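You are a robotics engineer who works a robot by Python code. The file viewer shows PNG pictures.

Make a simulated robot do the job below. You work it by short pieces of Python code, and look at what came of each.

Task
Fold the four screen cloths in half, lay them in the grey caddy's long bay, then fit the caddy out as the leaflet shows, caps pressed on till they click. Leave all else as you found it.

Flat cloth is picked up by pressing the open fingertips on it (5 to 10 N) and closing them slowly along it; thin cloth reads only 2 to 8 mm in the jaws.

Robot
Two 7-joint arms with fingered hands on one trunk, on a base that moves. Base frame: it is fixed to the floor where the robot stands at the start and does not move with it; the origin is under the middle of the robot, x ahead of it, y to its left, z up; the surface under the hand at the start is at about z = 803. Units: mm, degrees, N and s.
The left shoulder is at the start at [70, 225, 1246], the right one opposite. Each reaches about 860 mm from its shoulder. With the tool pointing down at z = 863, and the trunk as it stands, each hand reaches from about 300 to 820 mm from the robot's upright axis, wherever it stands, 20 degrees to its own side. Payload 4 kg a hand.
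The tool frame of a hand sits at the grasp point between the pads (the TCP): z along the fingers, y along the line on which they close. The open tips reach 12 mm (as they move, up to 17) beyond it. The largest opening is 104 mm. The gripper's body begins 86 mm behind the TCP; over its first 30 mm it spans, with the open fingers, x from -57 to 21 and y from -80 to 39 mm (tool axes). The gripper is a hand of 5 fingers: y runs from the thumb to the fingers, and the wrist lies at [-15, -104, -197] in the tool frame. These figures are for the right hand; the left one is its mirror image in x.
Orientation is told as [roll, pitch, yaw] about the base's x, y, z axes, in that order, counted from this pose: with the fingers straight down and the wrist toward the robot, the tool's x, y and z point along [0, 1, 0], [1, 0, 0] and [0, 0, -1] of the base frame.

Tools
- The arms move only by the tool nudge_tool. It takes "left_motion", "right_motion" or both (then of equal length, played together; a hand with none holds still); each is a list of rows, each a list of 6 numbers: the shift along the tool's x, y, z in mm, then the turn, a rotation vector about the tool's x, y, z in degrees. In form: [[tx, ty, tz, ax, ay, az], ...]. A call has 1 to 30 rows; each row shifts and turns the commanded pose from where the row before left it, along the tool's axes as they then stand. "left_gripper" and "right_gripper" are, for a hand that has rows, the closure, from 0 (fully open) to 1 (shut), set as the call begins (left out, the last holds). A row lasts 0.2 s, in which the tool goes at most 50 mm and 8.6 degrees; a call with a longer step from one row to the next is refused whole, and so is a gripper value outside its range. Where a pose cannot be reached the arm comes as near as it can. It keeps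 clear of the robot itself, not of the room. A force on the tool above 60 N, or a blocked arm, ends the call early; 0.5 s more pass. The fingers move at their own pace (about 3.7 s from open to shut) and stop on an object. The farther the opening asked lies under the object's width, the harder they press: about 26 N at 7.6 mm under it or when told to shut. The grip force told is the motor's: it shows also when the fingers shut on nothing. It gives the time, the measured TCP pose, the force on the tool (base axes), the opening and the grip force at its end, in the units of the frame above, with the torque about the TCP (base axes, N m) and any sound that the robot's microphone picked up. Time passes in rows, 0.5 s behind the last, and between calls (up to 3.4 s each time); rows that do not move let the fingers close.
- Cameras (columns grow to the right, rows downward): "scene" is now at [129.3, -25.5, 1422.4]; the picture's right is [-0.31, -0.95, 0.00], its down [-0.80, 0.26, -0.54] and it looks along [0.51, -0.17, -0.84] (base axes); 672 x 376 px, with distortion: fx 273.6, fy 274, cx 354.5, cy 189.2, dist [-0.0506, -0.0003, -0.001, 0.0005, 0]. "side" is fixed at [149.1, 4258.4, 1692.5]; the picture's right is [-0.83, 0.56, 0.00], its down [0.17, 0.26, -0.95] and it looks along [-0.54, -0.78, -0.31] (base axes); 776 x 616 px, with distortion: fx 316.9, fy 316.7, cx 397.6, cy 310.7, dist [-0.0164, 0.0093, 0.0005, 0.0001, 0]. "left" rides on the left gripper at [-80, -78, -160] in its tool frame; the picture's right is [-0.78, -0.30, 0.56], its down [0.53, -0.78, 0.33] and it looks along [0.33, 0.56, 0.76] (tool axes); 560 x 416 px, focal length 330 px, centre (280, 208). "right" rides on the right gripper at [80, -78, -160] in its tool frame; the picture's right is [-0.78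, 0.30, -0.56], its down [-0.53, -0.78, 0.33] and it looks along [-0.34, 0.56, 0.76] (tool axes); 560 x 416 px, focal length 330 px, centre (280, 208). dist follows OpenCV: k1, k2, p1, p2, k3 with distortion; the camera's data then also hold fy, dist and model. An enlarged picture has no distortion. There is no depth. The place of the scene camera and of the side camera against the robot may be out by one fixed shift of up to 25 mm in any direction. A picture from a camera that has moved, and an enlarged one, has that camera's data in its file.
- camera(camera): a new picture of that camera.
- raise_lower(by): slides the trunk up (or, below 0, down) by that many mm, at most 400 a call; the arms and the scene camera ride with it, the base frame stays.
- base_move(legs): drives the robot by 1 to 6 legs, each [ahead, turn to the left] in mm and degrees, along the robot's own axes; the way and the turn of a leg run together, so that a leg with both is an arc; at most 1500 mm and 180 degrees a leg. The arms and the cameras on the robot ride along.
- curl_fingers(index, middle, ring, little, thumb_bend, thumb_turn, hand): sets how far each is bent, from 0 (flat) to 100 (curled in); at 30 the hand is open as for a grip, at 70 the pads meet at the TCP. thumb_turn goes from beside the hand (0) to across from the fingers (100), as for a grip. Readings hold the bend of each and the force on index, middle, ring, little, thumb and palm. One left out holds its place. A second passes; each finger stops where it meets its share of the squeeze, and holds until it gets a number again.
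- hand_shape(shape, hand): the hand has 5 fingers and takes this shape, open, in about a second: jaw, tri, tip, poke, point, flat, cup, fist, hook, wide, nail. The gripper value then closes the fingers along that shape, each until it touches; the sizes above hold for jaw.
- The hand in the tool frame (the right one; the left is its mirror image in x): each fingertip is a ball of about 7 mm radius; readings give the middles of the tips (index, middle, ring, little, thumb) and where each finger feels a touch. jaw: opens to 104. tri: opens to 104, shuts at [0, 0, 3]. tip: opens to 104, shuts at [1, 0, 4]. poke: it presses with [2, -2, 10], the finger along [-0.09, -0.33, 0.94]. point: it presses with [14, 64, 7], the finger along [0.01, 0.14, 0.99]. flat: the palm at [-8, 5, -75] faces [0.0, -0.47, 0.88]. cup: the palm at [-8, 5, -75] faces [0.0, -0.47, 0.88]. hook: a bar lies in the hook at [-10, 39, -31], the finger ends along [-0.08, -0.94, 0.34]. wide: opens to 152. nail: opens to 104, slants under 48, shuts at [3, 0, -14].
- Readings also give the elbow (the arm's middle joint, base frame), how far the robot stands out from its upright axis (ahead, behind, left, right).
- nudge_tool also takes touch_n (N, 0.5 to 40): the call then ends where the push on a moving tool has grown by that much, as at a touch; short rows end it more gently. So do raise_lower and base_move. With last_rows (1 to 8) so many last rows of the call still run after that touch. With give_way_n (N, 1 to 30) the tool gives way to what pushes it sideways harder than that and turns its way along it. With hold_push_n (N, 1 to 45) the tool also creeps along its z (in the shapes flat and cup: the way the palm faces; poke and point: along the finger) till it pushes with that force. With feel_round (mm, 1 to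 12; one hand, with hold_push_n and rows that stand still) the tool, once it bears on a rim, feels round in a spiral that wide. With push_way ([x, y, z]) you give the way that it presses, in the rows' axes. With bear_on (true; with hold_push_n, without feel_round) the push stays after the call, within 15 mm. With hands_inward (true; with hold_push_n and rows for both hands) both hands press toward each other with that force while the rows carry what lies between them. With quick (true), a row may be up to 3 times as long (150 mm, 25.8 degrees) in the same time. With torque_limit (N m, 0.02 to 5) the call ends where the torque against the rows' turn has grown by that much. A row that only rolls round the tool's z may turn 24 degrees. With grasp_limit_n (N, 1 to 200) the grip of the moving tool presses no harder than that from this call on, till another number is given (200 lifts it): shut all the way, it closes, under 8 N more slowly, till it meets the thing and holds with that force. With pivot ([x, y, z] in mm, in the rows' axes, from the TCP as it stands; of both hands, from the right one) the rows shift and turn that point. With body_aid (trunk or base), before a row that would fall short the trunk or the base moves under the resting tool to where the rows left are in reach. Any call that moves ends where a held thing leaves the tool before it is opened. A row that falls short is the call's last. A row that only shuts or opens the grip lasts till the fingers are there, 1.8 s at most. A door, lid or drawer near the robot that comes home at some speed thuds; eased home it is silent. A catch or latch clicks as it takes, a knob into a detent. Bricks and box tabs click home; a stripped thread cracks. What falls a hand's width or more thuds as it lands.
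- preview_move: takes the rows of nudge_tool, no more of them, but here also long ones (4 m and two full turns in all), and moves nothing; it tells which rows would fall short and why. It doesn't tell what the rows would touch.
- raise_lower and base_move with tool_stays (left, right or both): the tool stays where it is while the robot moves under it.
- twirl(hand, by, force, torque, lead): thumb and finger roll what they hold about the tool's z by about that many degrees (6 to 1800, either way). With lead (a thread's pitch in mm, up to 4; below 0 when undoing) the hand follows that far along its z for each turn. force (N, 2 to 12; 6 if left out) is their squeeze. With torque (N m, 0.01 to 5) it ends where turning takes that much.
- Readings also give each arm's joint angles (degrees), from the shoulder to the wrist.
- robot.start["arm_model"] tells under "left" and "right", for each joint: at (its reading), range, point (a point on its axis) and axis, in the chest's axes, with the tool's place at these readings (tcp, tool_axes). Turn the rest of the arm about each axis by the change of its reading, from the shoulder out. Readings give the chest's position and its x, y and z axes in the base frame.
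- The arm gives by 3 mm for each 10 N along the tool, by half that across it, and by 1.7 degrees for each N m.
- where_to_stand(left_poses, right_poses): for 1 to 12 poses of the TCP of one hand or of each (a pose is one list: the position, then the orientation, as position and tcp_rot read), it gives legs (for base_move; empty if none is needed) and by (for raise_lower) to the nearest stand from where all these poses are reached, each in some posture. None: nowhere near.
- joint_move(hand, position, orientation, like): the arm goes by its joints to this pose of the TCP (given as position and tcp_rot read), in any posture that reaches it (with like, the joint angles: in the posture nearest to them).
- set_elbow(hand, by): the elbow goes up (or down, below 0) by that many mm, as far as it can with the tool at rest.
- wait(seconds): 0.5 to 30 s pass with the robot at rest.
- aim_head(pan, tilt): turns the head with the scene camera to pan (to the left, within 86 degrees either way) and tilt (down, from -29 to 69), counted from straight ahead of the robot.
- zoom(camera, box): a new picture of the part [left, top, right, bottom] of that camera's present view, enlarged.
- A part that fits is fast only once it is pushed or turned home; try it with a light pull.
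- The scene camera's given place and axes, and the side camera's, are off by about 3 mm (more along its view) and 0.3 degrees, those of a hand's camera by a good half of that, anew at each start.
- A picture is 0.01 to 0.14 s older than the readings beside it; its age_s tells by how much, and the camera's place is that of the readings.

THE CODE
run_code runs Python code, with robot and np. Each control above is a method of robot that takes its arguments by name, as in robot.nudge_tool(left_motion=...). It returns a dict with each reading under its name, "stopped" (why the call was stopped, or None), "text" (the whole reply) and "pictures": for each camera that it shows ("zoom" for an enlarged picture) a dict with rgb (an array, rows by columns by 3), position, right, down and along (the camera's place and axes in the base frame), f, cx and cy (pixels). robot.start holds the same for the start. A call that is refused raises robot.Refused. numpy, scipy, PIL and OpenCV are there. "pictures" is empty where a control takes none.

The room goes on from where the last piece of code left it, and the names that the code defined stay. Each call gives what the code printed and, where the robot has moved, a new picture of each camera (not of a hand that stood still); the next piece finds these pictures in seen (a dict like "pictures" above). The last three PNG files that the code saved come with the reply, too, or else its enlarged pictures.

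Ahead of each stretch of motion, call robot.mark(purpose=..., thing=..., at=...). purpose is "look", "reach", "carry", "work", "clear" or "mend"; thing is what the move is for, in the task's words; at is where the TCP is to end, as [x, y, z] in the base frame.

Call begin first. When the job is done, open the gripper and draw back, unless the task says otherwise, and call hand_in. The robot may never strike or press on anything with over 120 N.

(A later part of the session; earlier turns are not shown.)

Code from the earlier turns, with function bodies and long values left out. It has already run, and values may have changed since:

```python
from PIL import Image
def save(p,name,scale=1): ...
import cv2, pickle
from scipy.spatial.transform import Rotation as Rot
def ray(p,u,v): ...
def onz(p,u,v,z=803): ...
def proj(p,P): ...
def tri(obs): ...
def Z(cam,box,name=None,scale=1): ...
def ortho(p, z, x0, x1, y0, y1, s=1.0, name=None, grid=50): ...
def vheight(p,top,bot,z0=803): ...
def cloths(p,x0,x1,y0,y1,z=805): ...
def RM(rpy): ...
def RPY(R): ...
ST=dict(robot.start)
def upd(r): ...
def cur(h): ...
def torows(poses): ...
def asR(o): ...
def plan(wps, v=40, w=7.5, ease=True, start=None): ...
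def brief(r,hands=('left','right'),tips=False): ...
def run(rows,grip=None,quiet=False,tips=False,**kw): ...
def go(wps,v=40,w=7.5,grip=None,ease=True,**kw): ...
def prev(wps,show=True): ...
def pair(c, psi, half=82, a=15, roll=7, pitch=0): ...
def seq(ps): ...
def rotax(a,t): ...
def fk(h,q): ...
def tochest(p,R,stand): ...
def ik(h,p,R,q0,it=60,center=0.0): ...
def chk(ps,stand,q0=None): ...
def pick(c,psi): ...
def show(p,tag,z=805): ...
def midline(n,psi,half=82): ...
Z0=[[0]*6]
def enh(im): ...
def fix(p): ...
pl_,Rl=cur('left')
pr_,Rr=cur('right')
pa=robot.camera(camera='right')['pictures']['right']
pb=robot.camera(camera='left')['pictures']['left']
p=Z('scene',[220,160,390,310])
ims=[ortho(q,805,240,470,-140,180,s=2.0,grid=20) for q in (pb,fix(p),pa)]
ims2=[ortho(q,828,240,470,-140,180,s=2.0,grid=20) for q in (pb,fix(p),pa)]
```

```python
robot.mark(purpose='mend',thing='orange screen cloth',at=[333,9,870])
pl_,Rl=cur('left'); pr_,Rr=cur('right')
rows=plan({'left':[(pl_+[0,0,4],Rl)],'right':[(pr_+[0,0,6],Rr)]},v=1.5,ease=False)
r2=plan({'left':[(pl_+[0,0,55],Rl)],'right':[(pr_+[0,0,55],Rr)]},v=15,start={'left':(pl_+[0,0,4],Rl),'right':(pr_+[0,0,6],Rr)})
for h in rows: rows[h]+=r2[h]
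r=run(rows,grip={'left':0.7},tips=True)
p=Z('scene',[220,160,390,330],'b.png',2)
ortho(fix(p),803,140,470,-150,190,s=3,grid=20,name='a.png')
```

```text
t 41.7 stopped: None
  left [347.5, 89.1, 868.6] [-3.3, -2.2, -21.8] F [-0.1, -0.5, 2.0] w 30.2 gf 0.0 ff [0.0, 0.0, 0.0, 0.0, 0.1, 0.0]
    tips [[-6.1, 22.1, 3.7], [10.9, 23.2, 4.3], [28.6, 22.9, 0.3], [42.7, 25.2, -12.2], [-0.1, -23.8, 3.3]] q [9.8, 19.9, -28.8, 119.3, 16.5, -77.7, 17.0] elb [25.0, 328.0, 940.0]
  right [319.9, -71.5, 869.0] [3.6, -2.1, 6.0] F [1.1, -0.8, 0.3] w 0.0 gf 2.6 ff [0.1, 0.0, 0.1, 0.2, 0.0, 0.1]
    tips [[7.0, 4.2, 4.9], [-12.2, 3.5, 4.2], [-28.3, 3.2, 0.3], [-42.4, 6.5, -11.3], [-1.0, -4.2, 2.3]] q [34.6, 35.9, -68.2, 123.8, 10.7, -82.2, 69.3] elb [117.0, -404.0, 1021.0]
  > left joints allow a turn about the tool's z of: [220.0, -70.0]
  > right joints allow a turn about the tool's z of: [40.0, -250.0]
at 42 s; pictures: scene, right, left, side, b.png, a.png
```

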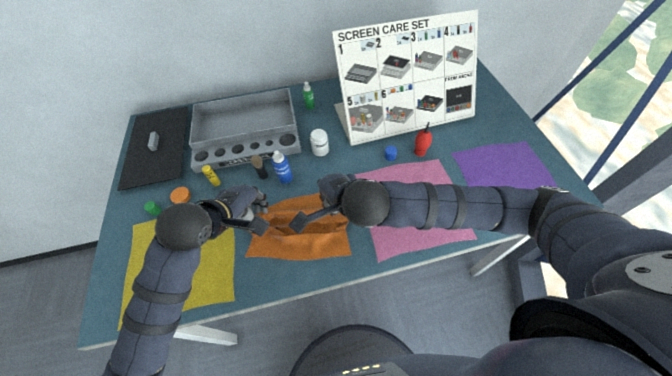

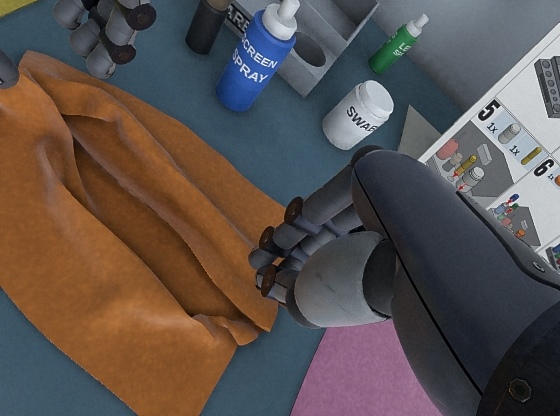

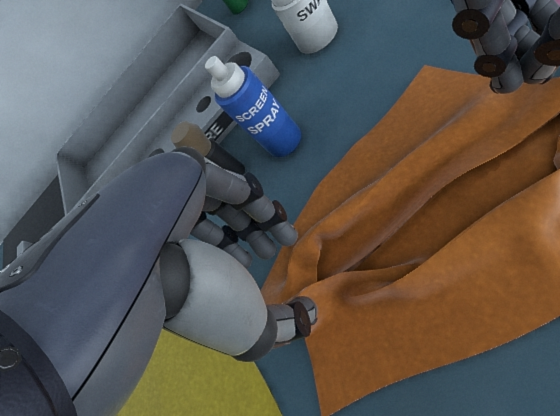

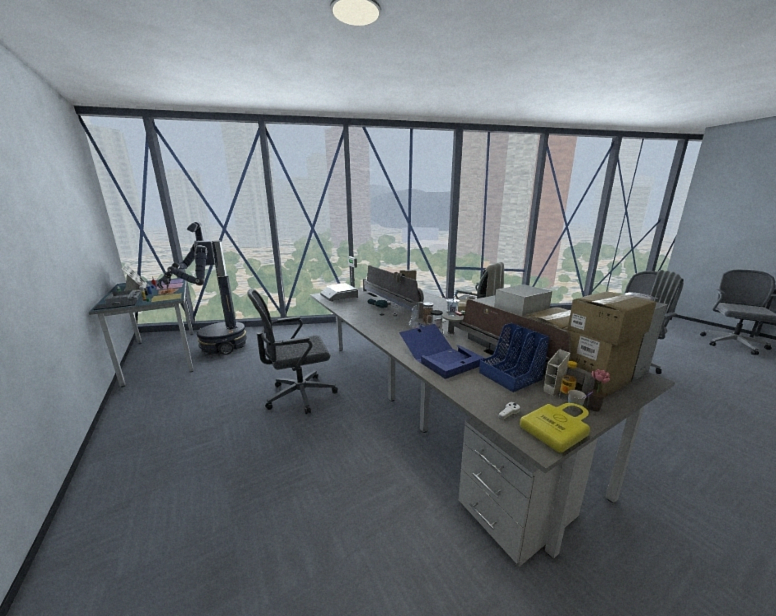

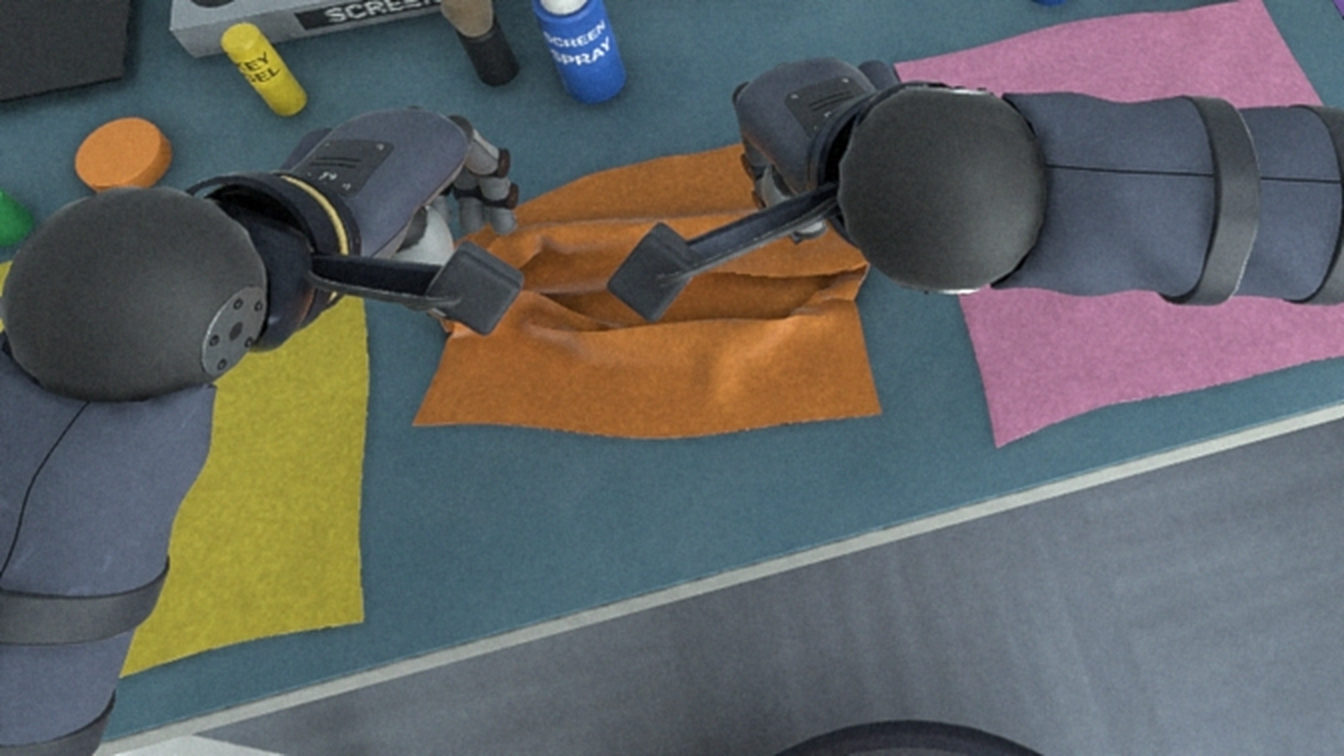

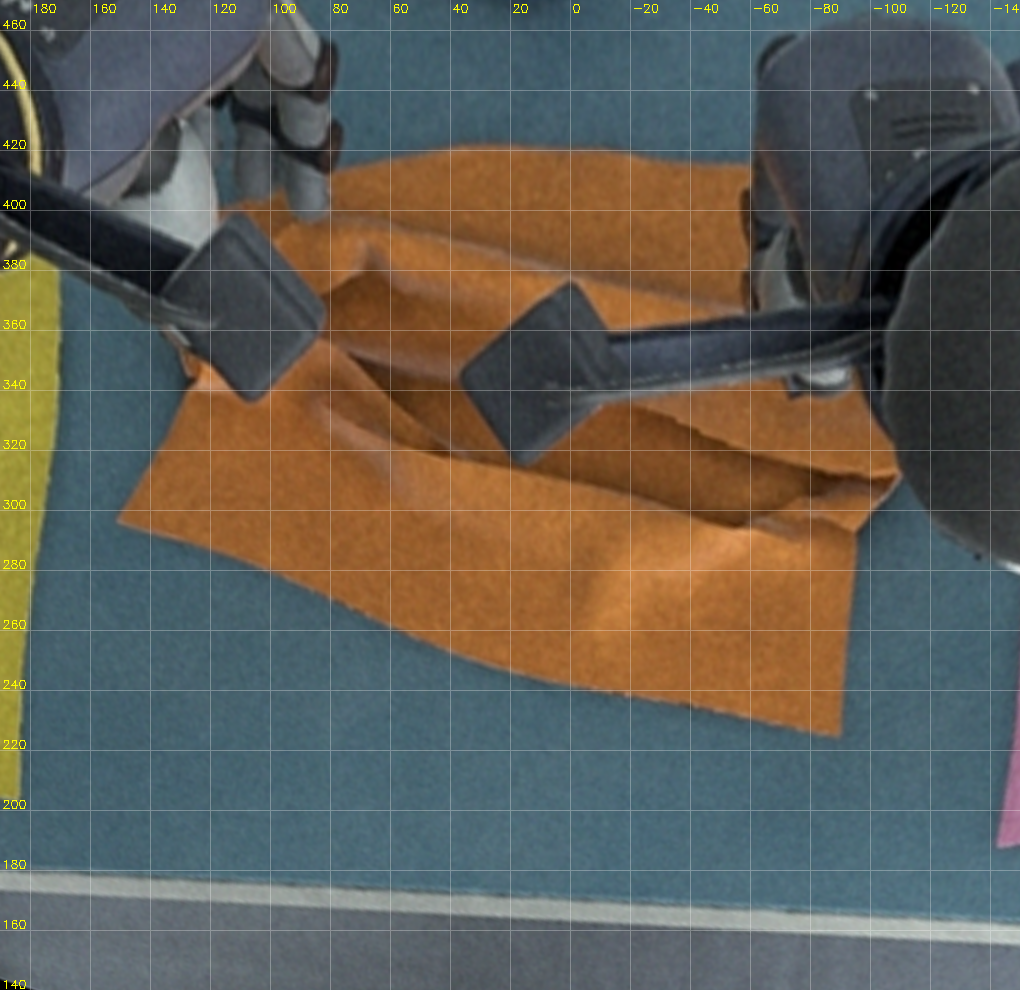

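```python
def edge_x(y): return 170.5+0.0485*y
def pr2(c,psi,pitch,half=96): return pair(c,psi,half,5,3,pitch)
for st in [(-200,0,0,1246),(-270,0,0,1246)]:
    print(st); chk([pr2([285,20,816],-12,-5),pr2([175,20,816],-3,-35),pr2([270,20,950],-3,-20),pr2([380,20,1080],-3,-10),pr2([430,30,1150],-3,-10)],st)
for st in [(60,0,5,1246),(100,0,5,1246)]:
    print(st); chk([pr2([700,99,1150],-4,-15),pr2([793,93,1040],-4,-15),pr2([668,101,915],-4,-5),pr2([770,94,845],-4,-8)],st)
```

```text
(-200, 0, 0, 1246)
l [305. 114. 816.] q [ 10.  22. -30. 108.  14. -63.  20.] err 0 margin 36 (j4) sw 411 elb [ 142.  341. -301.]
l [180. 116. 816.] q [-34.  12. -21. 120. -49. -20.  50.] err 0 margin 24 (j4) sw 354 elb [ -95.  285. -280.]
l [275. 116. 950.] q [  6.  23. -29. 133.  -3. -75.  32.] err 0 margin 11 (j4) sw 293 elb [ 121.  344. -304.]
l [ 385.  116. 1080.] q [ 51.  27. -37. 113.  29. -93.  39.] err 0 margin 22 (j6) sw 389 elb [ 313.  362. -177.]
l [ 435.  126. 1150.] q [ 73.  32. -51. 100.  45. -86.  43.] err 0 margin 29 (j6) sw 444 elb [348. 389. -74.]
r [265. -74. 816.] q [ 27.  28. -65. 112.  -4. -83.  76.] err 0 margin 32 (j4) sw 392 elb [ 213. -365. -263.]
r [170. -76. 816.] q [  0.  34. -71. 118. -61. -70.  88.] err 0 margin 26 (j4) sw 366 elb [  78. -393. -285.]
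r [265. -76. 950.] q [ 18.  25. -49. 131. -13. -86.  52.] err 0 margin 13 (j4) sw 300 elb [ 177. -350. -287.]
r [ 375.  -76. 1080.] q [ 57.  24. -49. 113.  26. -98.  53.] err 0 margin 17 (j6) sw 389 elb [ 336. -345. -155.]
r [ 425.  -66. 1150.] q [ 81.  26. -64.  99.  43. -89.  60.] err 0 margin 26 (j6) sw 447 elb [ 371. -354.  -41.]
(-270, 0, 0, 1246)
l [305. 114. 816.] q [ 21.  19. -31.  93.  19. -60.  16.] err 0 margin 42 (j2) sw 468 elb [ 198.  323. -288.]
l [180. 116. 816.] q [-20.  13. -22. 114. -37. -25.  43.] err 0 margin 30 (j4) sw 382 elb [ -24.  293. -309.]
l [275. 116. 950.] q [ 17.  22. -30. 120.   3. -72.  32.] err 0 margin 24 (j4) sw 353 elb [ 177.  340. -291.]
l [ 385.  116. 1080.] q [ 56.  22. -37.  96.  29. -86.  32.] err 0 margin 29 (j6) sw 458 elb [ 336.  337. -162.]
l [ 435.  126. 1150.] q [ 73.  23. -47.  81.  41. -81.  32.] err 0 margin 34 (j6) sw 512 elb [369. 343. -76.]
r [265. -74. 816.] q [ 35.  25. -65. 100.   3. -76.  73.] err 0 margin 39 (j6) sw 443 elb [ 252. -349. -246.]
r [170. -76. 816.] q [ 10.  32. -68. 112. -52. -66.  86.] err 0 margin 32 (j4) sw 391 elb [ 125. -384. -284.]
r [265. -76. 950.] q [ 31.  27. -53. 120.  -4. -81.  57.] err 0 margin 24 (j4) sw 357 elb [ 237. -362. -250.]
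r [ 375.  -76. 1080.] q [ 64.  23. -53.  97.  30. -87.  51.] err 0 margin 28 (j6) sw 456 elb [ 355. -338. -123.]
r [ 425.  -66. 1150.] q [ 81.  20. -62.  81.  41. -82.  50.] err 0 margin 33 (j6) sw 513 elb [ 384. -321.  -39.]
(60, 0, 5, 1246)
l [ 707.  195. 1150.] q [ 60.  24. -32.  97.  36. -85.  24.] err 0 margin 30 (j6) sw 455 elb [ 344.  351. -136.]
l [ 800.  189. 1040.] q [ 60.  19. -41.  71.  34. -61.  18.] err 0 margin 42 (j2) sw 545 elb [ 352.  318. -144.]
l [675. 197. 915.] q [ 42.  31. -45.  93.  33. -65.  29.] err 0 margin 50 (j6) sw 472 elb [ 277.  381. -205.]
l [777. 190. 845.] q [ 51.  17. -50.  56.  35. -43.  17.] err 0 margin 40 (j2) sw 585 elb [ 326.  305. -193.]
r [ 693.    3. 1150.] q [ 82.  23. -68.  99.  35. -92.  68.] err 0 margin 23 (j6) sw 445 elb [ 379. -338.  -36.]
r [ 786.   -3. 1040.] q [ 74.  19. -73.  78.  28. -70.  64.] err 0 margin 42 (j2) sw 524 elb [ 377. -317.  -81.]
r [661.   5. 915.] q [ 60.  24. -77.  95.  24. -78.  76.] err 0 margin 37 (j6) sw 462 elb [ 341. -342. -149.]
r [763.  -2. 845.] q [ 58.  14. -74.  64.  19. -56.  66.] err 0 margin 37 (j2) sw 565 elb [ 347. -288. -169.]
(100, 0, 5, 1246)
l [ 707.  195. 1150.] q [ 59.  29. -33. 106.  39. -88.  29.] err 0 margin 27 (j6) sw 416 elb [ 329.  377. -138.]
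l [ 800.  189. 1040.] q [ 57.  24. -43.  83.  34. -65.  24.] err 0 margin 47 (j2) sw 505 elb [ 334.  349. -155.]
l [675. 197. 915.] q [ 40.  36. -47. 102.  32. -66.  35.] err 0 margin 42 (j4) sw 434 elb [ 256.  408. -203.]
l [777. 190. 845.] q [ 46.  23. -51.  70.  31. -47.  25.] err 0 margin 46 (j2) sw 548 elb [ 301.  339. -207.]
r [ 693.    3. 1150.] q [ 85.  25. -72. 108.  38. -95.  75.] err 0 margin 20 (j6) sw 410 elb [ 375. -350.  -22.]
r [ 786.   -3. 1040.] q [ 76.  23. -77.  88.  29. -75.  71.] err 0 margin 40 (j6) sw 487 elb [ 372. -338.  -73.]
r [661.   5. 915.] q [ 61.  26. -81. 103.  23. -82.  82.] err 0 margin 33 (j6) sw 428 elb [ 338. -354. -144.]
r [763.  -2. 845.] q [ 56.  19. -77.  75.  17. -61.  73.] err 0 margin 42 (j2) sw 531 elb [ 337. -313. -174.]
at 42 s; pictures: none, as the robot has not moved
```

```python
r=upd(robot.base_move(legs=[[-135,0]],tool_stays='both')); brief(r); print(r['chest position'])
for h in ('left','right'):
    r=upd(robot.curl_fingers(hand=h,index=69,middle=69,ring=69,little=69,thumb_bend=15)); brief(r,[h],tips=True); print(r[h+'_bend'],r[h+'_shape'])
```

```text
t 47.7 stopped: None
  left [349.1, 87.8, 868.8] [-3.4, -2.2, -21.9] F [0.3, 0.3, -0.9] w 30.2 gf 0.0 ff [0.0, 0.1, 0.1, 0.1, 0.0, 0.0]
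  right [321.2, -72.2, 868.6] [3.7, -2.0, 5.9] F [-0.3, -0.3, -1.6] w 0.0 gf 2.8 ff [0.0, 0.1, 0.0, 0.1, 0.0, 0.1]
[-249.1, 0.4, 1245.1]
t 48.8 stopped: None
  left [349.0, 87.8, 868.9] [-3.4, -2.2, -21.9] F [0.3, 0.3, -1.0] w 61.9 gf 0.1 ff [0.0, 0.0, 0.1, 0.0, 0.0, 0.1]
    tips [[-5.2, 9.4, 3.5], [11.6, 9.5, 3.4], [28.1, 9.4, -0.1], [43.3, 10.8, -12.6], [7.3, -67.7, -2.2]] q [28.7, 13.6, -27.9, 91.2, 23.4, -71.0, 8.6] elb [-8.0, 293.0, 970.0]
[68.0, 69.0, 69.0, 69.0, 30.0, 100.0] fingers
t 49.9 stopped: None
  right [321.2, -72.1, 868.8] [3.7, -2.1, 5.9] F [-0.5, -0.4, -1.8] w 60.5 gf 0.1 ff [0.1, 0.1, 0.0, 0.0, 0.1, 0.1]
    tips [[5.8, 8.7, 3.5], [-10.9, 8.0, 4.3], [-28.3, 8.9, 0.2], [-43.2, 10.1, -11.9], [-7.7, -65.2, -1.6]] q [45.9, 28.7, -64.6, 98.3, 22.5, -69.8, 58.2] elb [39.0, -368.0, 1044.0]
[68.0, 69.0, 69.0, 69.0, 27.0, 100.0] fingers
at 50 s; pictures: scene, right, left, side
```

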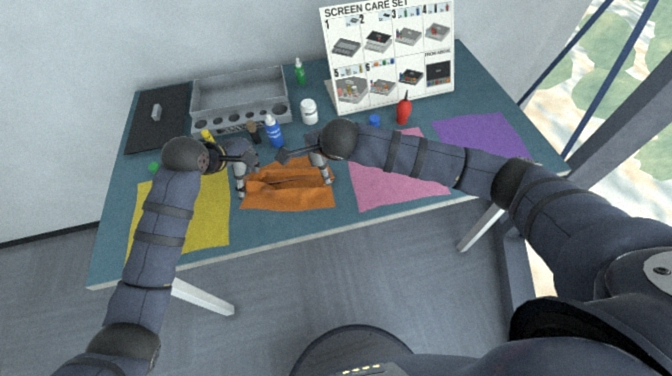

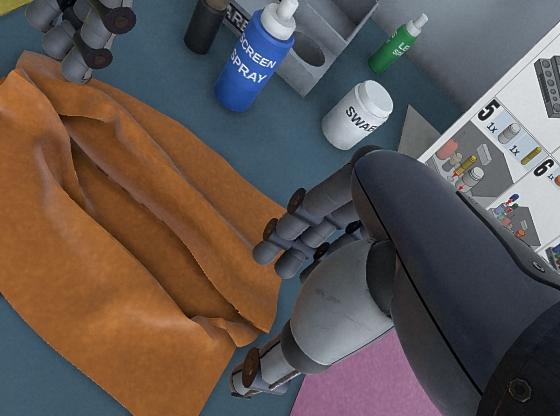

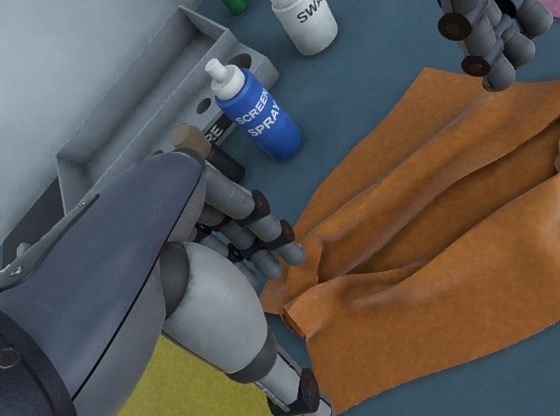

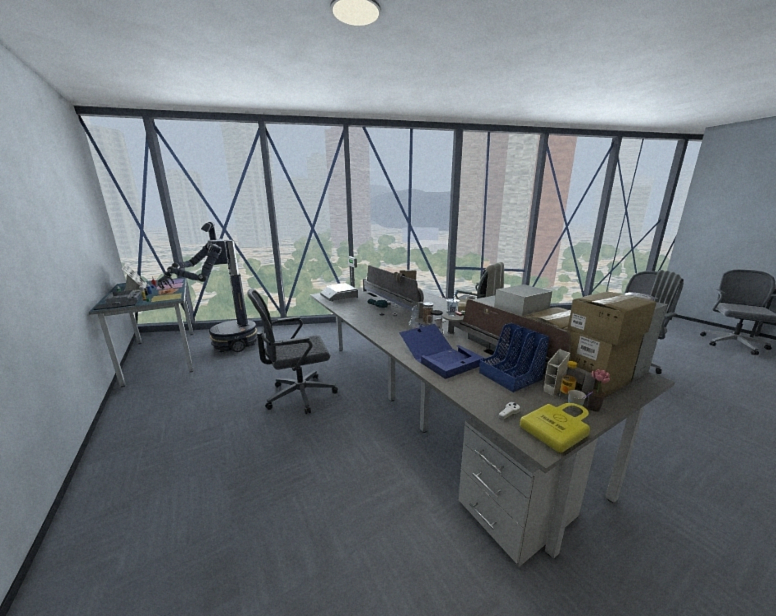

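```python
FT={'left':np.array([3.0,9.2,3.6]),'right':np.array([-2.7,8.6,3.9])}
def hR(h,yaw,pitch,a=0,roll=0):
    s=1 if h=='left' else -1
    return Rot.from_euler('z',yaw,degrees=True).as_matrix()@Rot.from_euler('y',pitch,degrees=True).as_matrix()@RM([-s*roll,0,-s*a])
def fpose(h,F,R): return (np.array(F,float)-R@FT[h],R)
def curF(h):
    p,R=cur(h); return p+R@FT[h]
Rl=hR('left',-19,0,0,1); Rr=hR('right',-8,0,0,1)
W={'left':[fpose('left',[316,114,840],Rl),fpose('left',[314.5,115,815],Rl)],'right':[fpose('right',[262,-68,840],Rr),fpose('right',[258.7,-68,815],Rr)]}
prev(W)
r=go(W,v=18,w=4,tips=True)
r=run({'left':Z0*6,'right':Z0*6},hold_push_n=5)
print(curF('left'),curF('right'))
zl_,zr_=curF('left')[2],curF('right')[2]
Rl=hR('left',-3,0,5,1); Rr=hR('right',-3,0,5,1)
r=go({'left':[fpose('left',[236,115,zl_],Rl)],'right':[fpose('right',[227,-76,zr_],Rr)]},v=8,w=3,hold_push_n=5,tips=True)
print(curF('left'),curF('right'))
p=Z('scene',[200,120,390,260],'b.png',2)
```

```text
every row is in reach
left fingertips at the last pose, as now bent (base frame): [[310.0, 107.0, 815.0], [317.0, 123.0, 815.0], [322.0, 139.0, 818.0], [329.0, 152.0, 830.0], [241.0, 145.0, 822.0]]
right fingertips at the last pose, as now bent (base frame): [[260.0, -60.0, 815.0], [257.0, -76.0, 815.0], [255.0, -93.0, 819.0], [254.0, -108.0, 830.0], [185.0, -63.0, 821.0]]
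t 52.0 stopped: None
  left [305.2, 115.4, 818.0] [-1.2, 0.1, -19.2] F [0.3, -0.7, 0.7] w 65.2 gf 0.2 ff [0.0, 0.0, 0.1, 0.1, 0.0, 0.1]
    tips [[-5.4, 8.1, 3.8], [11.6, 9.5, 3.4], [28.1, 9.4, -0.1], [43.3, 10.8, -12.6], [6.8, -69.3, -4.7]] q [19.7, 17.0, -28.2, 96.1, 18.7, -68.7, 11.6] elb [-54.0, 312.0, 952.0]
  right [250.1, -64.2, 818.9] [1.2, 0.2, -8.0] F [0.8, -0.7, -0.3] w 65.9 gf 0.1 ff [0.1, 0.0, 0.0, 0.0, 0.0, 0.0]
    tips [[5.8, 8.7, 3.5], [-10.9, 8.0, 4.3], [-28.3, 8.9, 0.2], [-43.2, 10.1, -11.9], [-9.0, -69.7, -4.9]] q [37.2, 25.1, -68.3, 103.7, 8.3, -83.9, 75.7] elb [10.0, -349.0, 1005.0]
  > left joints allow a turn about the tool's z of: [150.0, -70.0]
  > right joints allow a turn about the tool's z of: [50.0, -230.0]
t 53.5 stopped: None
  left [305.9, 114.9, 814.6] [-1.1, -0.4, -19.2] F [1.0, 0.1, 5.6] w 64.1 gf 0.1 ff [0.1, 0.0, 0.1, 0.0, 0.1, 0.1]
  right [251.1, -64.5, 814.7] [1.2, -0.2, -8.0] F [0.5, -1.4, 4.9] w 65.2 gf 0.1 ff [0.0, 0.0, 0.0, 0.1, 0.0, 0.0]
  > left joints allow a turn about the tool's z of: [140.0, -60.0]
  > right joints allow a turn about the tool's z of: [60.0, -230.0]
[315.6 114.6 811. ] [259.3 -68.3 810.8]
t 56.4 stopped: None
  left [227.7, 113.6, 816.0] [-1.2, -0.3, -7.9] F [2.6, -0.5, 6.9] w 68.8 gf 0.1 ff [0.1, 0.0, 0.0, 0.0, 0.0, 0.1]
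    tips [[-7.3, 11.6, 5.1], [11.5, 9.7, 4.1], [28.1, 9.4, -0.1], [43.3, 10.8, -12.6], [6.8, -69.3, -4.7]] q [6.1, 16.0, -27.8, 112.0, 3.1, -74.7, 25.5] elb [-127.0, 307.0, 929.0]
  right [220.1, -72.4, 816.0] [0.9, -0.5, 1.7] F [5.8, 0.8, 4.5] w 71.3 gf 0.0 ff [0.0, 0.0, 0.0, 0.1, 0.0, 0.0]
    tips [[7.3, 14.6, 6.3], [-10.9, 8.2, 3.6], [-28.3, 8.9, 0.2], [-43.2, 10.1, -11.9], [-9.0, -69.7, -4.9]] q [35.1, 31.1, -70.3, 110.5, 8.5, -78.6, 70.6] elb [-7.0, -379.0, 1010.0]
  > left joints allow a turn about the tool's z of: [220.0, -50.0]
  > right joints allow a turn about the tool's z of: [60.0, -230.0]
[237.2 115.2 812.4] [228.8 -74.8 812.1]
at 56 s; pictures: scene, right, left, side, b.png
```

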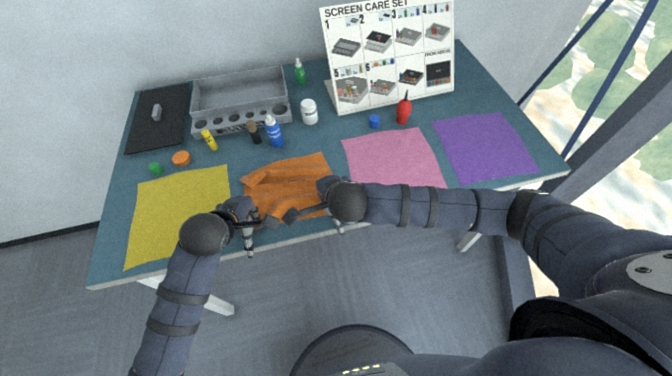

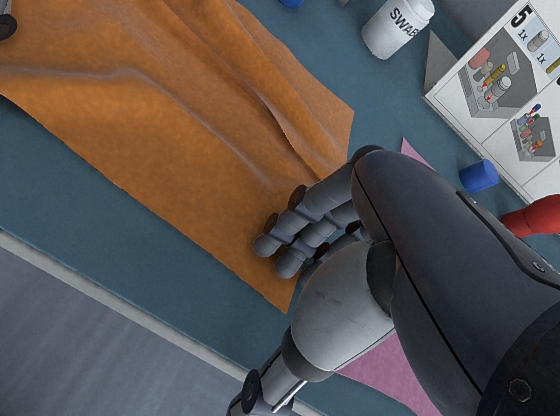

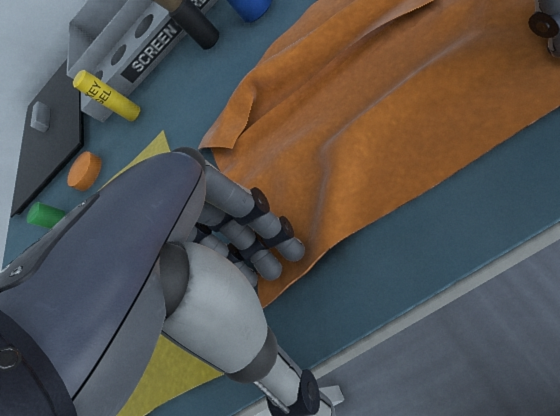

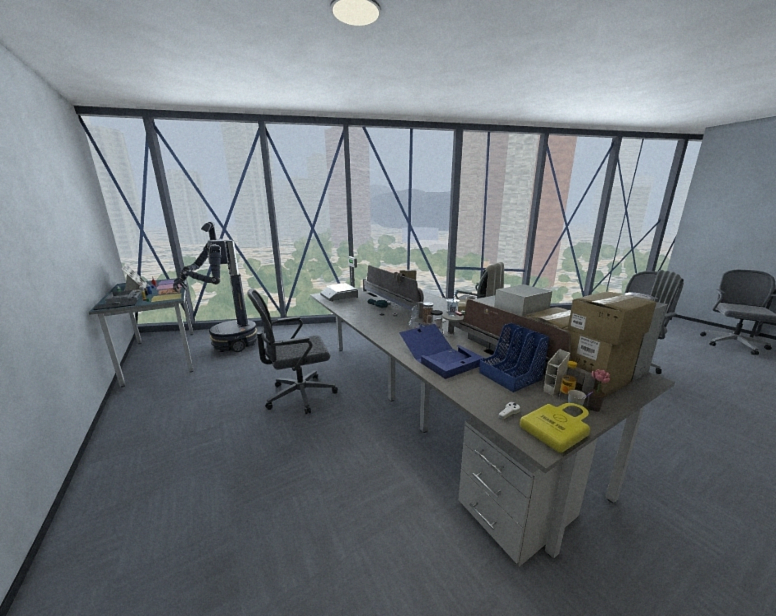

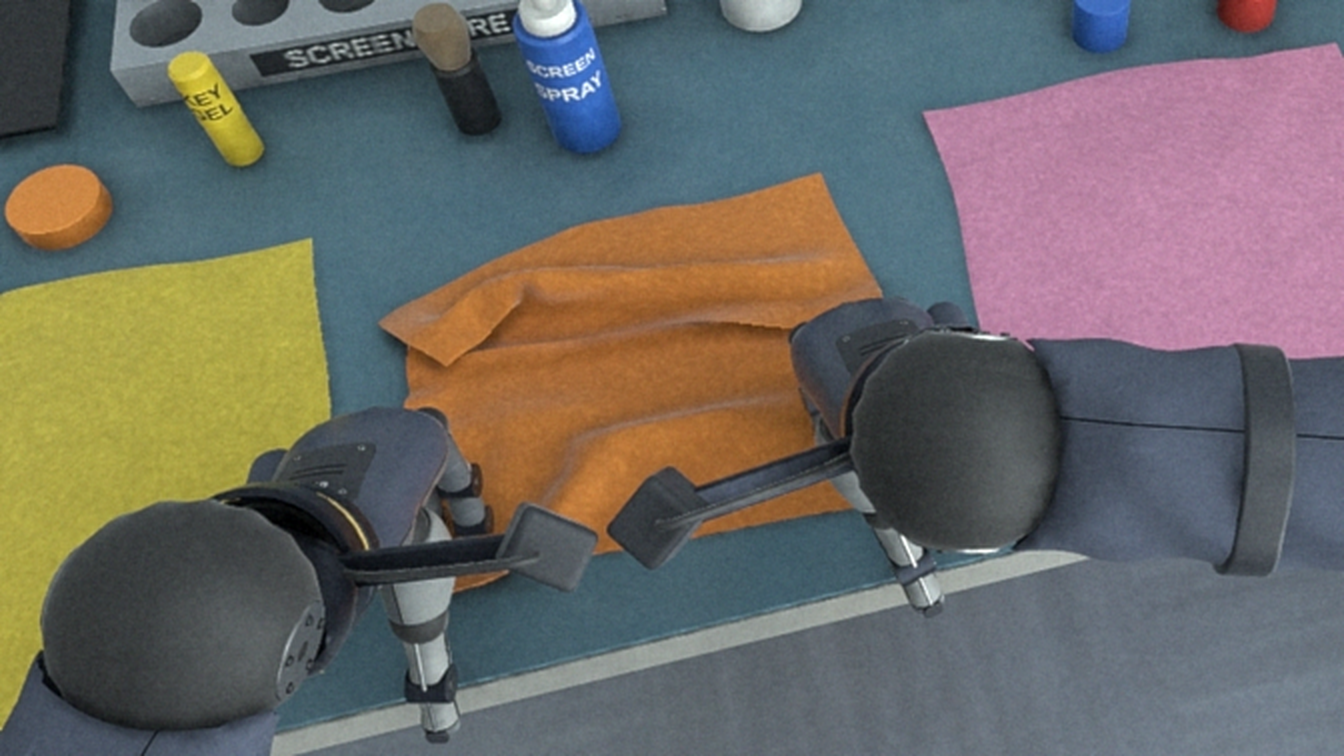

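```python
def tipsW(h):
    p,R=cur(h); return np.array([p+R@np.array(t) for t in ST[h+'_fingertips']])
def mark_ortho(im,x1,y1,s,pts,col=(255,0,0)):
    for P in pts: cv2.circle(im,(int((y1-P[1])*s),int((x1-P[0])*s)),3,col,-1)
    return im
a=mark_ortho(ortho(seen['left'],805,150,290,20,180,s=5,grid=10),290,180,5,tipsW('left'))
b=mark_ortho(ortho(seen['right'],805,150,290,-140,20,s=5,grid=10),290,20,5,tipsW('right'))
Image.fromarray(np.hstack([a,b])).save('a.png')
Z('left',[200,170,400,340],'b.png',2); Z('right',[0,0,160,130],'c.png',2)
print(tipsW('left'),tipsW('right'))
```

```text
[[238.2 104.7 811.1]
 [238.9 123.6 811.7]
 [240.9 140.1 815.6]
 [244.3 155.3 827.7]
 [160.  130.  820.2]] [[ 234.5  -64.6  809.9]
 [ 228.7  -83.   812.3]
 [ 229.8 -100.4  815.4]
 [ 231.4 -115.5  827.3]
 [ 150.7  -83.5  820.1]]
at 56 s; pictures: a.png, b.png, c.png
```

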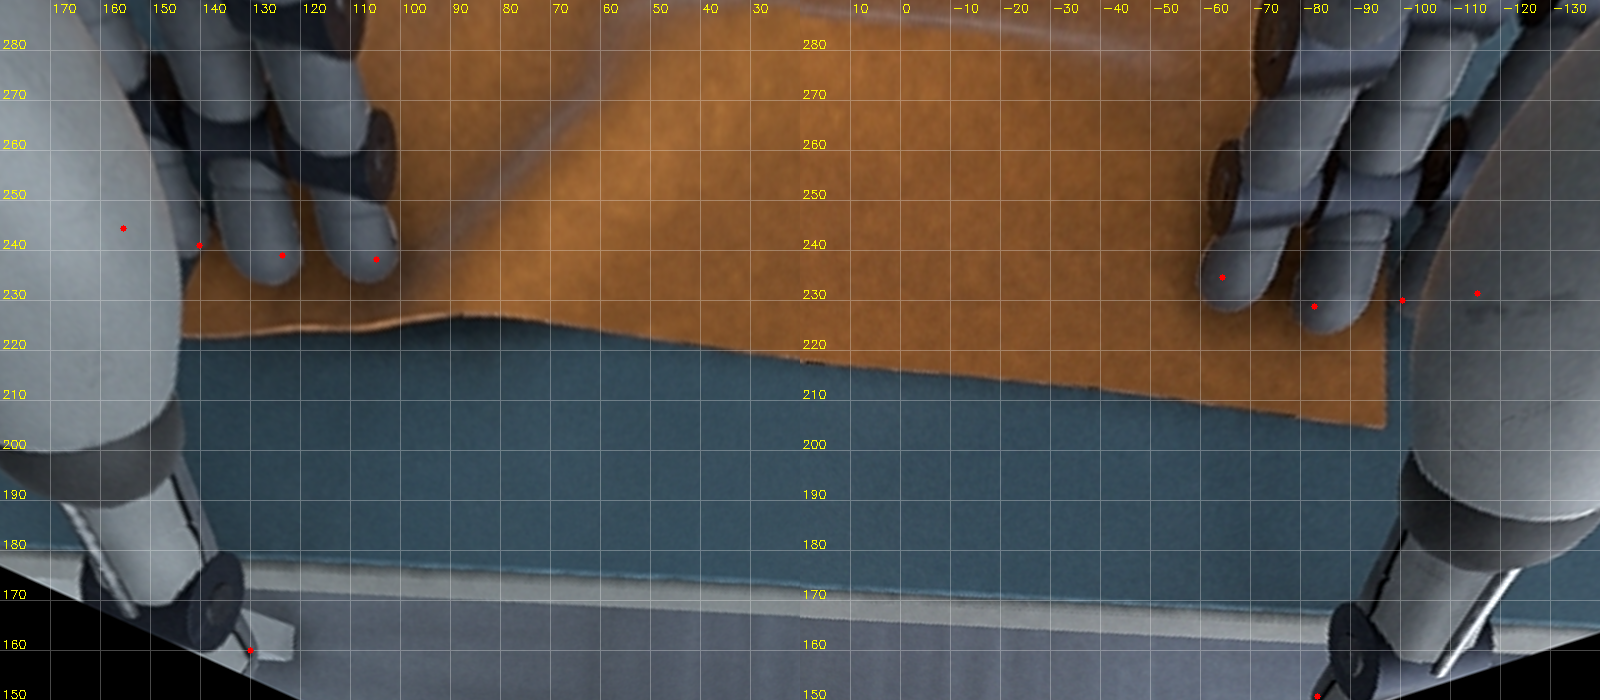

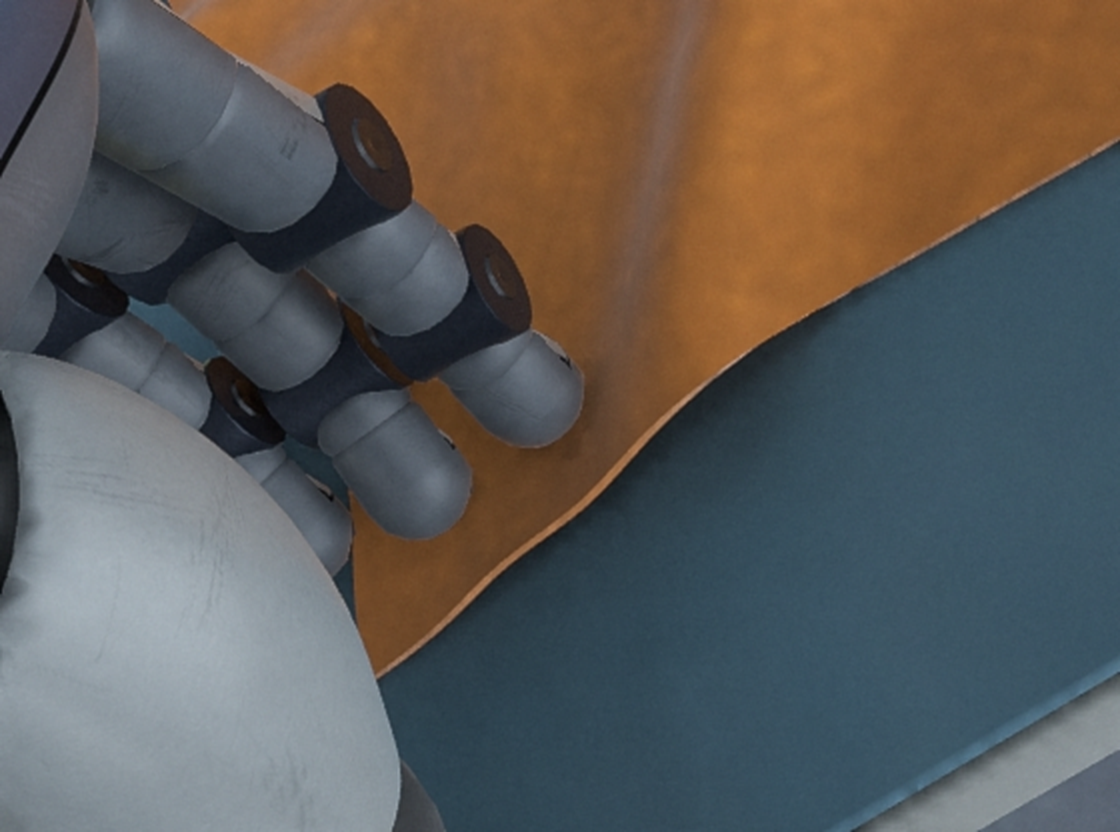

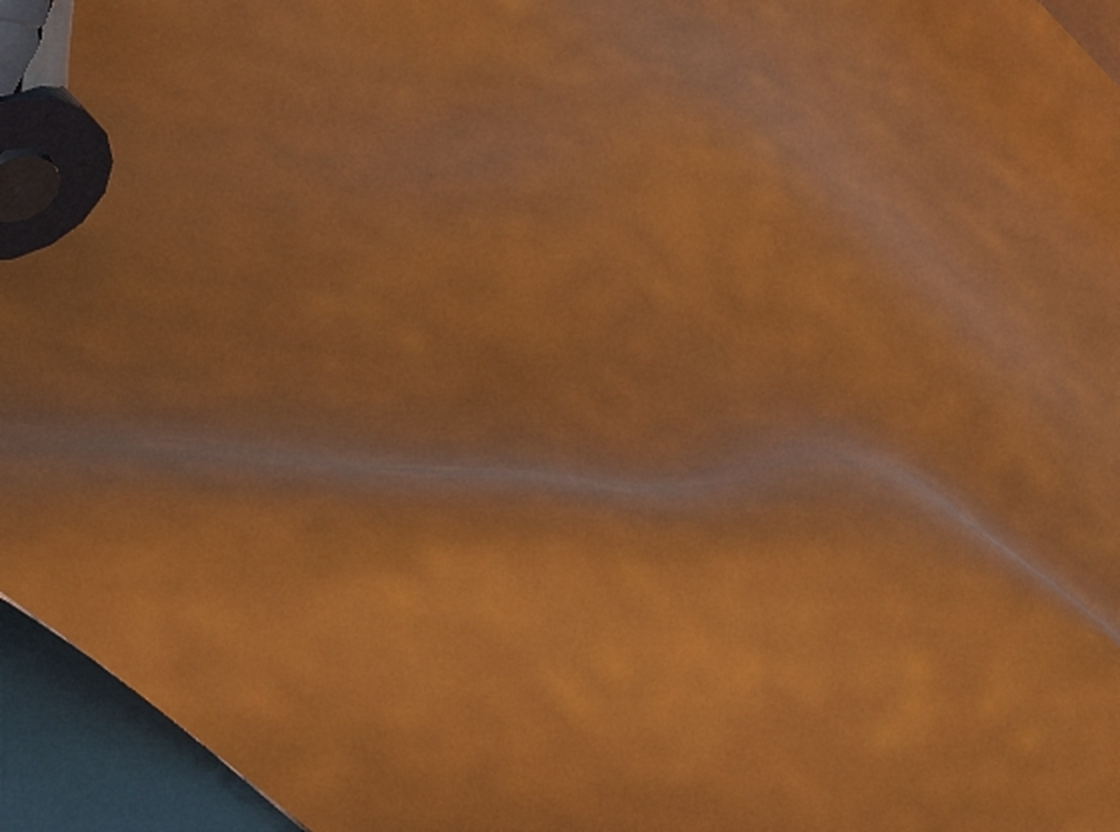

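```python
zl_,zr_=curF('left')[2],curF('right')[2]
r=go({'left':[fpose('left',[214,114,zl_],Rl)],'right':[fpose('right',[206,-75,zr_],Rr)]},v=8,w=3,hold_push_n=4,quiet=True)
PIT=-36
def eR(h,pitch=PIT,yaw=-3): return hR(h,yaw,pitch,5,3)
W={}
for h,(x,y) in dict(left=(214,112),right=(207,-72)).items():
    W[h]=[fpose(h,[x+1,y,821],eR(h,-6)),fpose(h,[x+9,y,823],eR(h,-28)),fpose(h,[x+10,y,816],eR(h))]
prev(W)
r=go(W,v=8,w=6,tips=True)
a=mark_ortho(ortho(robot.camera(camera='left')['pictures']['left'],805,150,290,20,180,s=5,grid=10),290,180,5,tipsW('left'))
b=mark_ortho(ortho(robot.camera(camera='right')['pictures']['right'],805,150,290,-140,20,s=5,grid=10),290,20,5,tipsW('right'))
Image.fromarray(np.hstack([a,b])).save('a.png'); print(tipsW('left'),tipsW('right'))
```

```text
every row is in reach
left fingertips at the last pose, as now bent (base frame): [[224.0, 102.0, 814.0], [223.0, 120.0, 814.0], [225.0, 137.0, 818.0], [222.0, 153.0, 829.0], [156.0, 127.0, 775.0]]
right fingertips at the last pose, as now bent (base frame): [[218.0, -62.0, 814.0], [215.0, -80.0, 813.0], [214.0, -97.0, 816.0], [208.0, -113.0, 827.0], [146.0, -82.0, 774.0]]
t 60.2 stopped: None
  left [212.8, 110.0, 812.4] [0.8, -35.5, -9.2] F [1.4, 1.0, 1.7] w 65.5 gf 0.2 ff [0.0, 0.1, 0.0, 0.0, 0.1, 0.2]
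    tips [[-6.6, 8.7, 4.3], [10.9, 8.6, 4.6], [28.1, 9.4, -0.1], [43.3, 10.8, -12.6], [6.8, -69.3, -4.7]] q [-19.0, 10.2, -21.1, 111.6, -36.5, -23.0, 40.3] elb [-267.0, 277.0, 931.0]
  right [204.2, -69.7, 810.6] [-0.9, -34.9, 3.4] F [-0.5, -0.9, -0.2] w 65.9 gf 0.0 ff [0.0, 0.0, 0.0, 0.0, 0.1, 0.1]
    tips [[6.5, 8.7, 3.9], [-10.9, 8.2, 3.6], [-28.3, 8.9, 0.2], [-43.2, 10.1, -11.9], [-9.0, -69.7, -4.9]] q [21.1, 32.6, -80.3, 109.2, -47.3, -71.9, 92.7] elb [-74.0, -386.0, 978.0]
  > left joints allow a turn about the tool's z of: [120.0, -10.0]
  > right joints allow a turn about the tool's z of: [110.0, -120.0]
[[221.3 102.  813.9]
 [224.  119.3 813.8]
 [224.6 136.6 818.3]
 [220.8 152.4 829.4]
 [155.4 126.1 776.1]] [[ 213.2  -62.7  812.3]
 [ 213.5  -80.1  812.5]
 [ 213.   -97.5  815.9]
 [ 207.8 -112.6  826.7]
 [ 144.8  -82.2  774.9]]
at 60 s; pictures: scene, right, left, side, a.png
```

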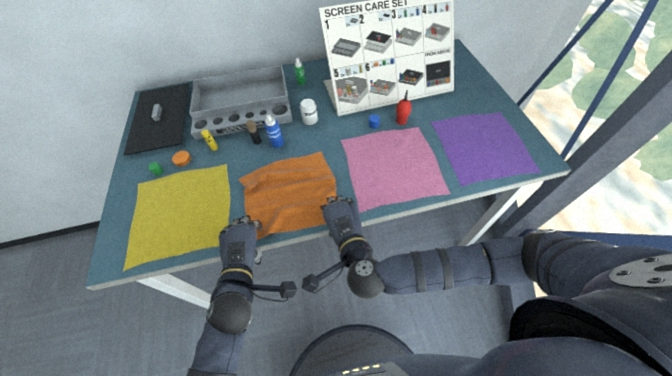

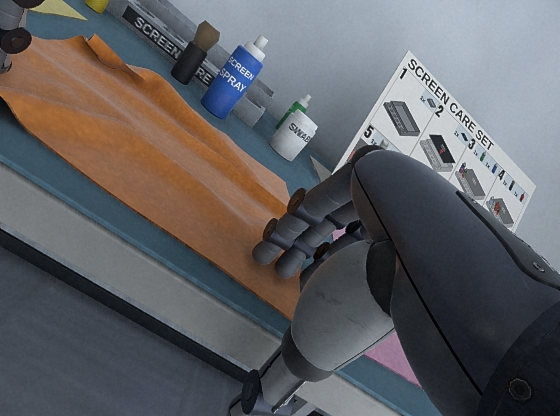

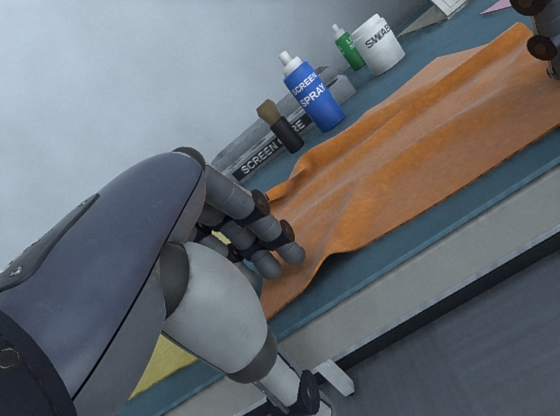

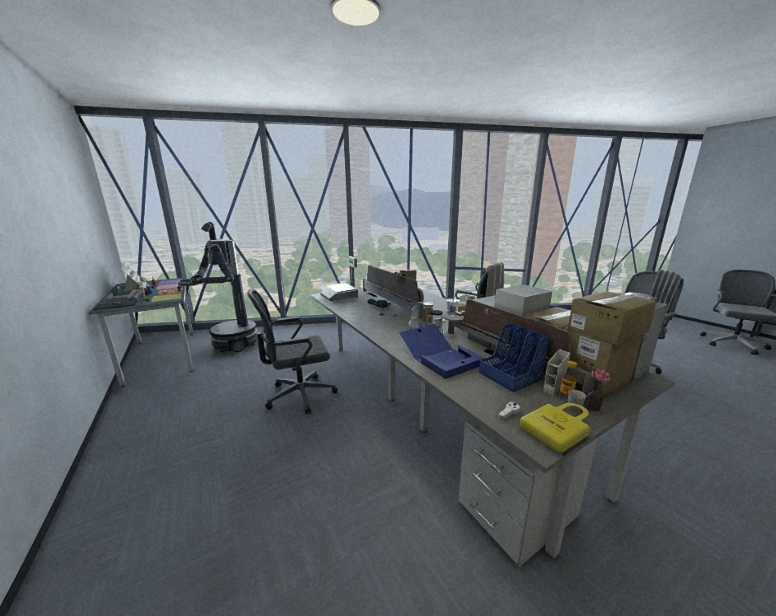

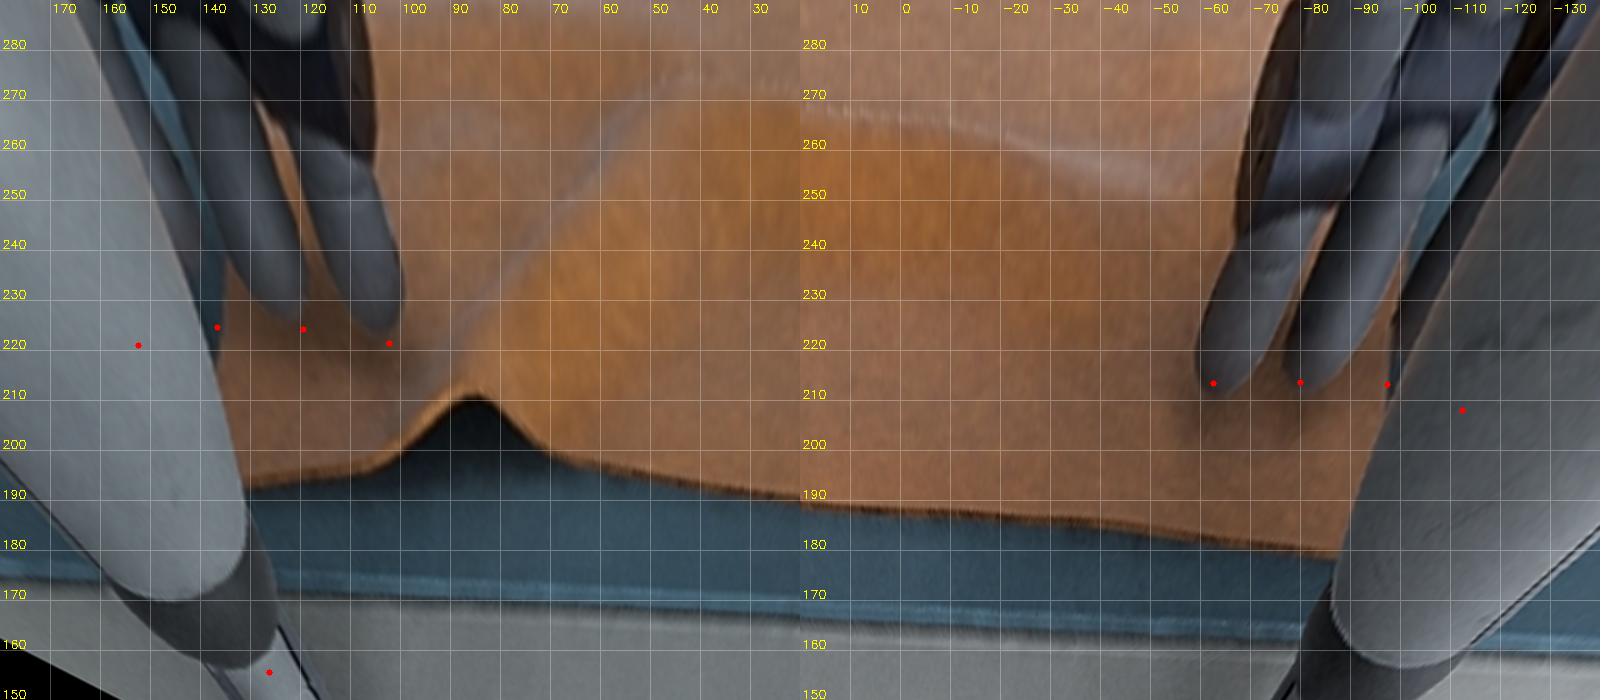

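```python
def pway(pitch=PIT): 
    a=np.radians(-pitch); return [0,float(-np.sin(a)),float(np.cos(a))]
r=run({'left':Z0*4,'right':Z0*4},hold_push_n=4,push_way=pway())
W={}
for h in ('left','right'):
    F=curF(h); W[h]=[fpose(h,[edge_x(F[1])+1,F[1]-1,F[2]],cur(h)[1])]
r=go(W,v=7,hold_push_n=4,push_way=pway(),tips=True)
print(tipsW('left'),tipsW('right'))
```

```text
t 61.4 stopped: None
  left [212.2, 110.3, 809.8] [0.8, -35.5, -9.2] F [1.9, 0.2, 1.2] w 65.5 gf 0.1 ff [0.0, 0.1, 0.1, 0.0, 0.0, 0.0]
  right [204.6, -69.6, 808.1] [-0.9, -35.3, 3.4] F [-1.4, -2.3, 4.8] w 65.9 gf 0.0 ff [0.0, 0.0, 0.0, 0.0, 0.0, 0.0]
  > left joints allow a turn about the tool's z of: [120.0, -10.0]
  > right joints allow a turn about the tool's z of: [110.0, -120.0]
t 63.6 stopped: None
  left [168.3, 109.5, 808.7] [0.9, -35.6, -9.2] F [3.5, 0.2, 4.5] w 66.6 gf 0.0 ff [0.0, 0.1, 0.0, 0.0, 0.0, 0.0]
    tips [[-5.6, 10.0, 5.2], [11.8, 9.9, 5.4], [28.1, 9.4, -0.1], [43.3, 10.8, -12.6], [6.8, -69.3, -4.7]] q [-27.9, 7.5, -18.9, 115.4, -41.4, -18.3, 40.4] elb [-315.0, 262.0, 947.0]
  right [160.9, -70.7, 807.2] [-0.8, -35.4, 3.3] F [4.9, -2.0, 5.8] w 69.1 gf 0.1 ff [0.1, 0.0, 0.1, 0.1, 0.0, 0.0]
    tips [[6.8, 11.6, 4.5], [-10.6, 13.3, 5.5], [-28.3, 8.9, 0.2], [-43.2, 10.1, -11.9], [-9.0, -69.7, -4.9]] q [15.9, 33.8, -81.9, 112.5, -53.5, -74.9, 93.6] elb [-100.0, -392.0, 972.0]
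  > left joints allow a turn about the tool's z of: [310.0, -10.0]
  > right joints allow a turn about the tool's z of: [110.0, -130.0]
[[178.5 102.3 810.2]
 [181.1 119.5 810.2]
 [180.  136.1 814.6]
 [176.2 151.9 825.8]
 [111.  125.6 772.3]] [[ 172.6  -63.3  810.2]
 [ 175.4  -80.6  810.5]
 [ 169.7  -98.5  812.5]
 [ 164.4 -113.6  823.2]
 [ 101.8  -83.1  770.9]]
at 64 s; pictures: scene, right, left, side
```

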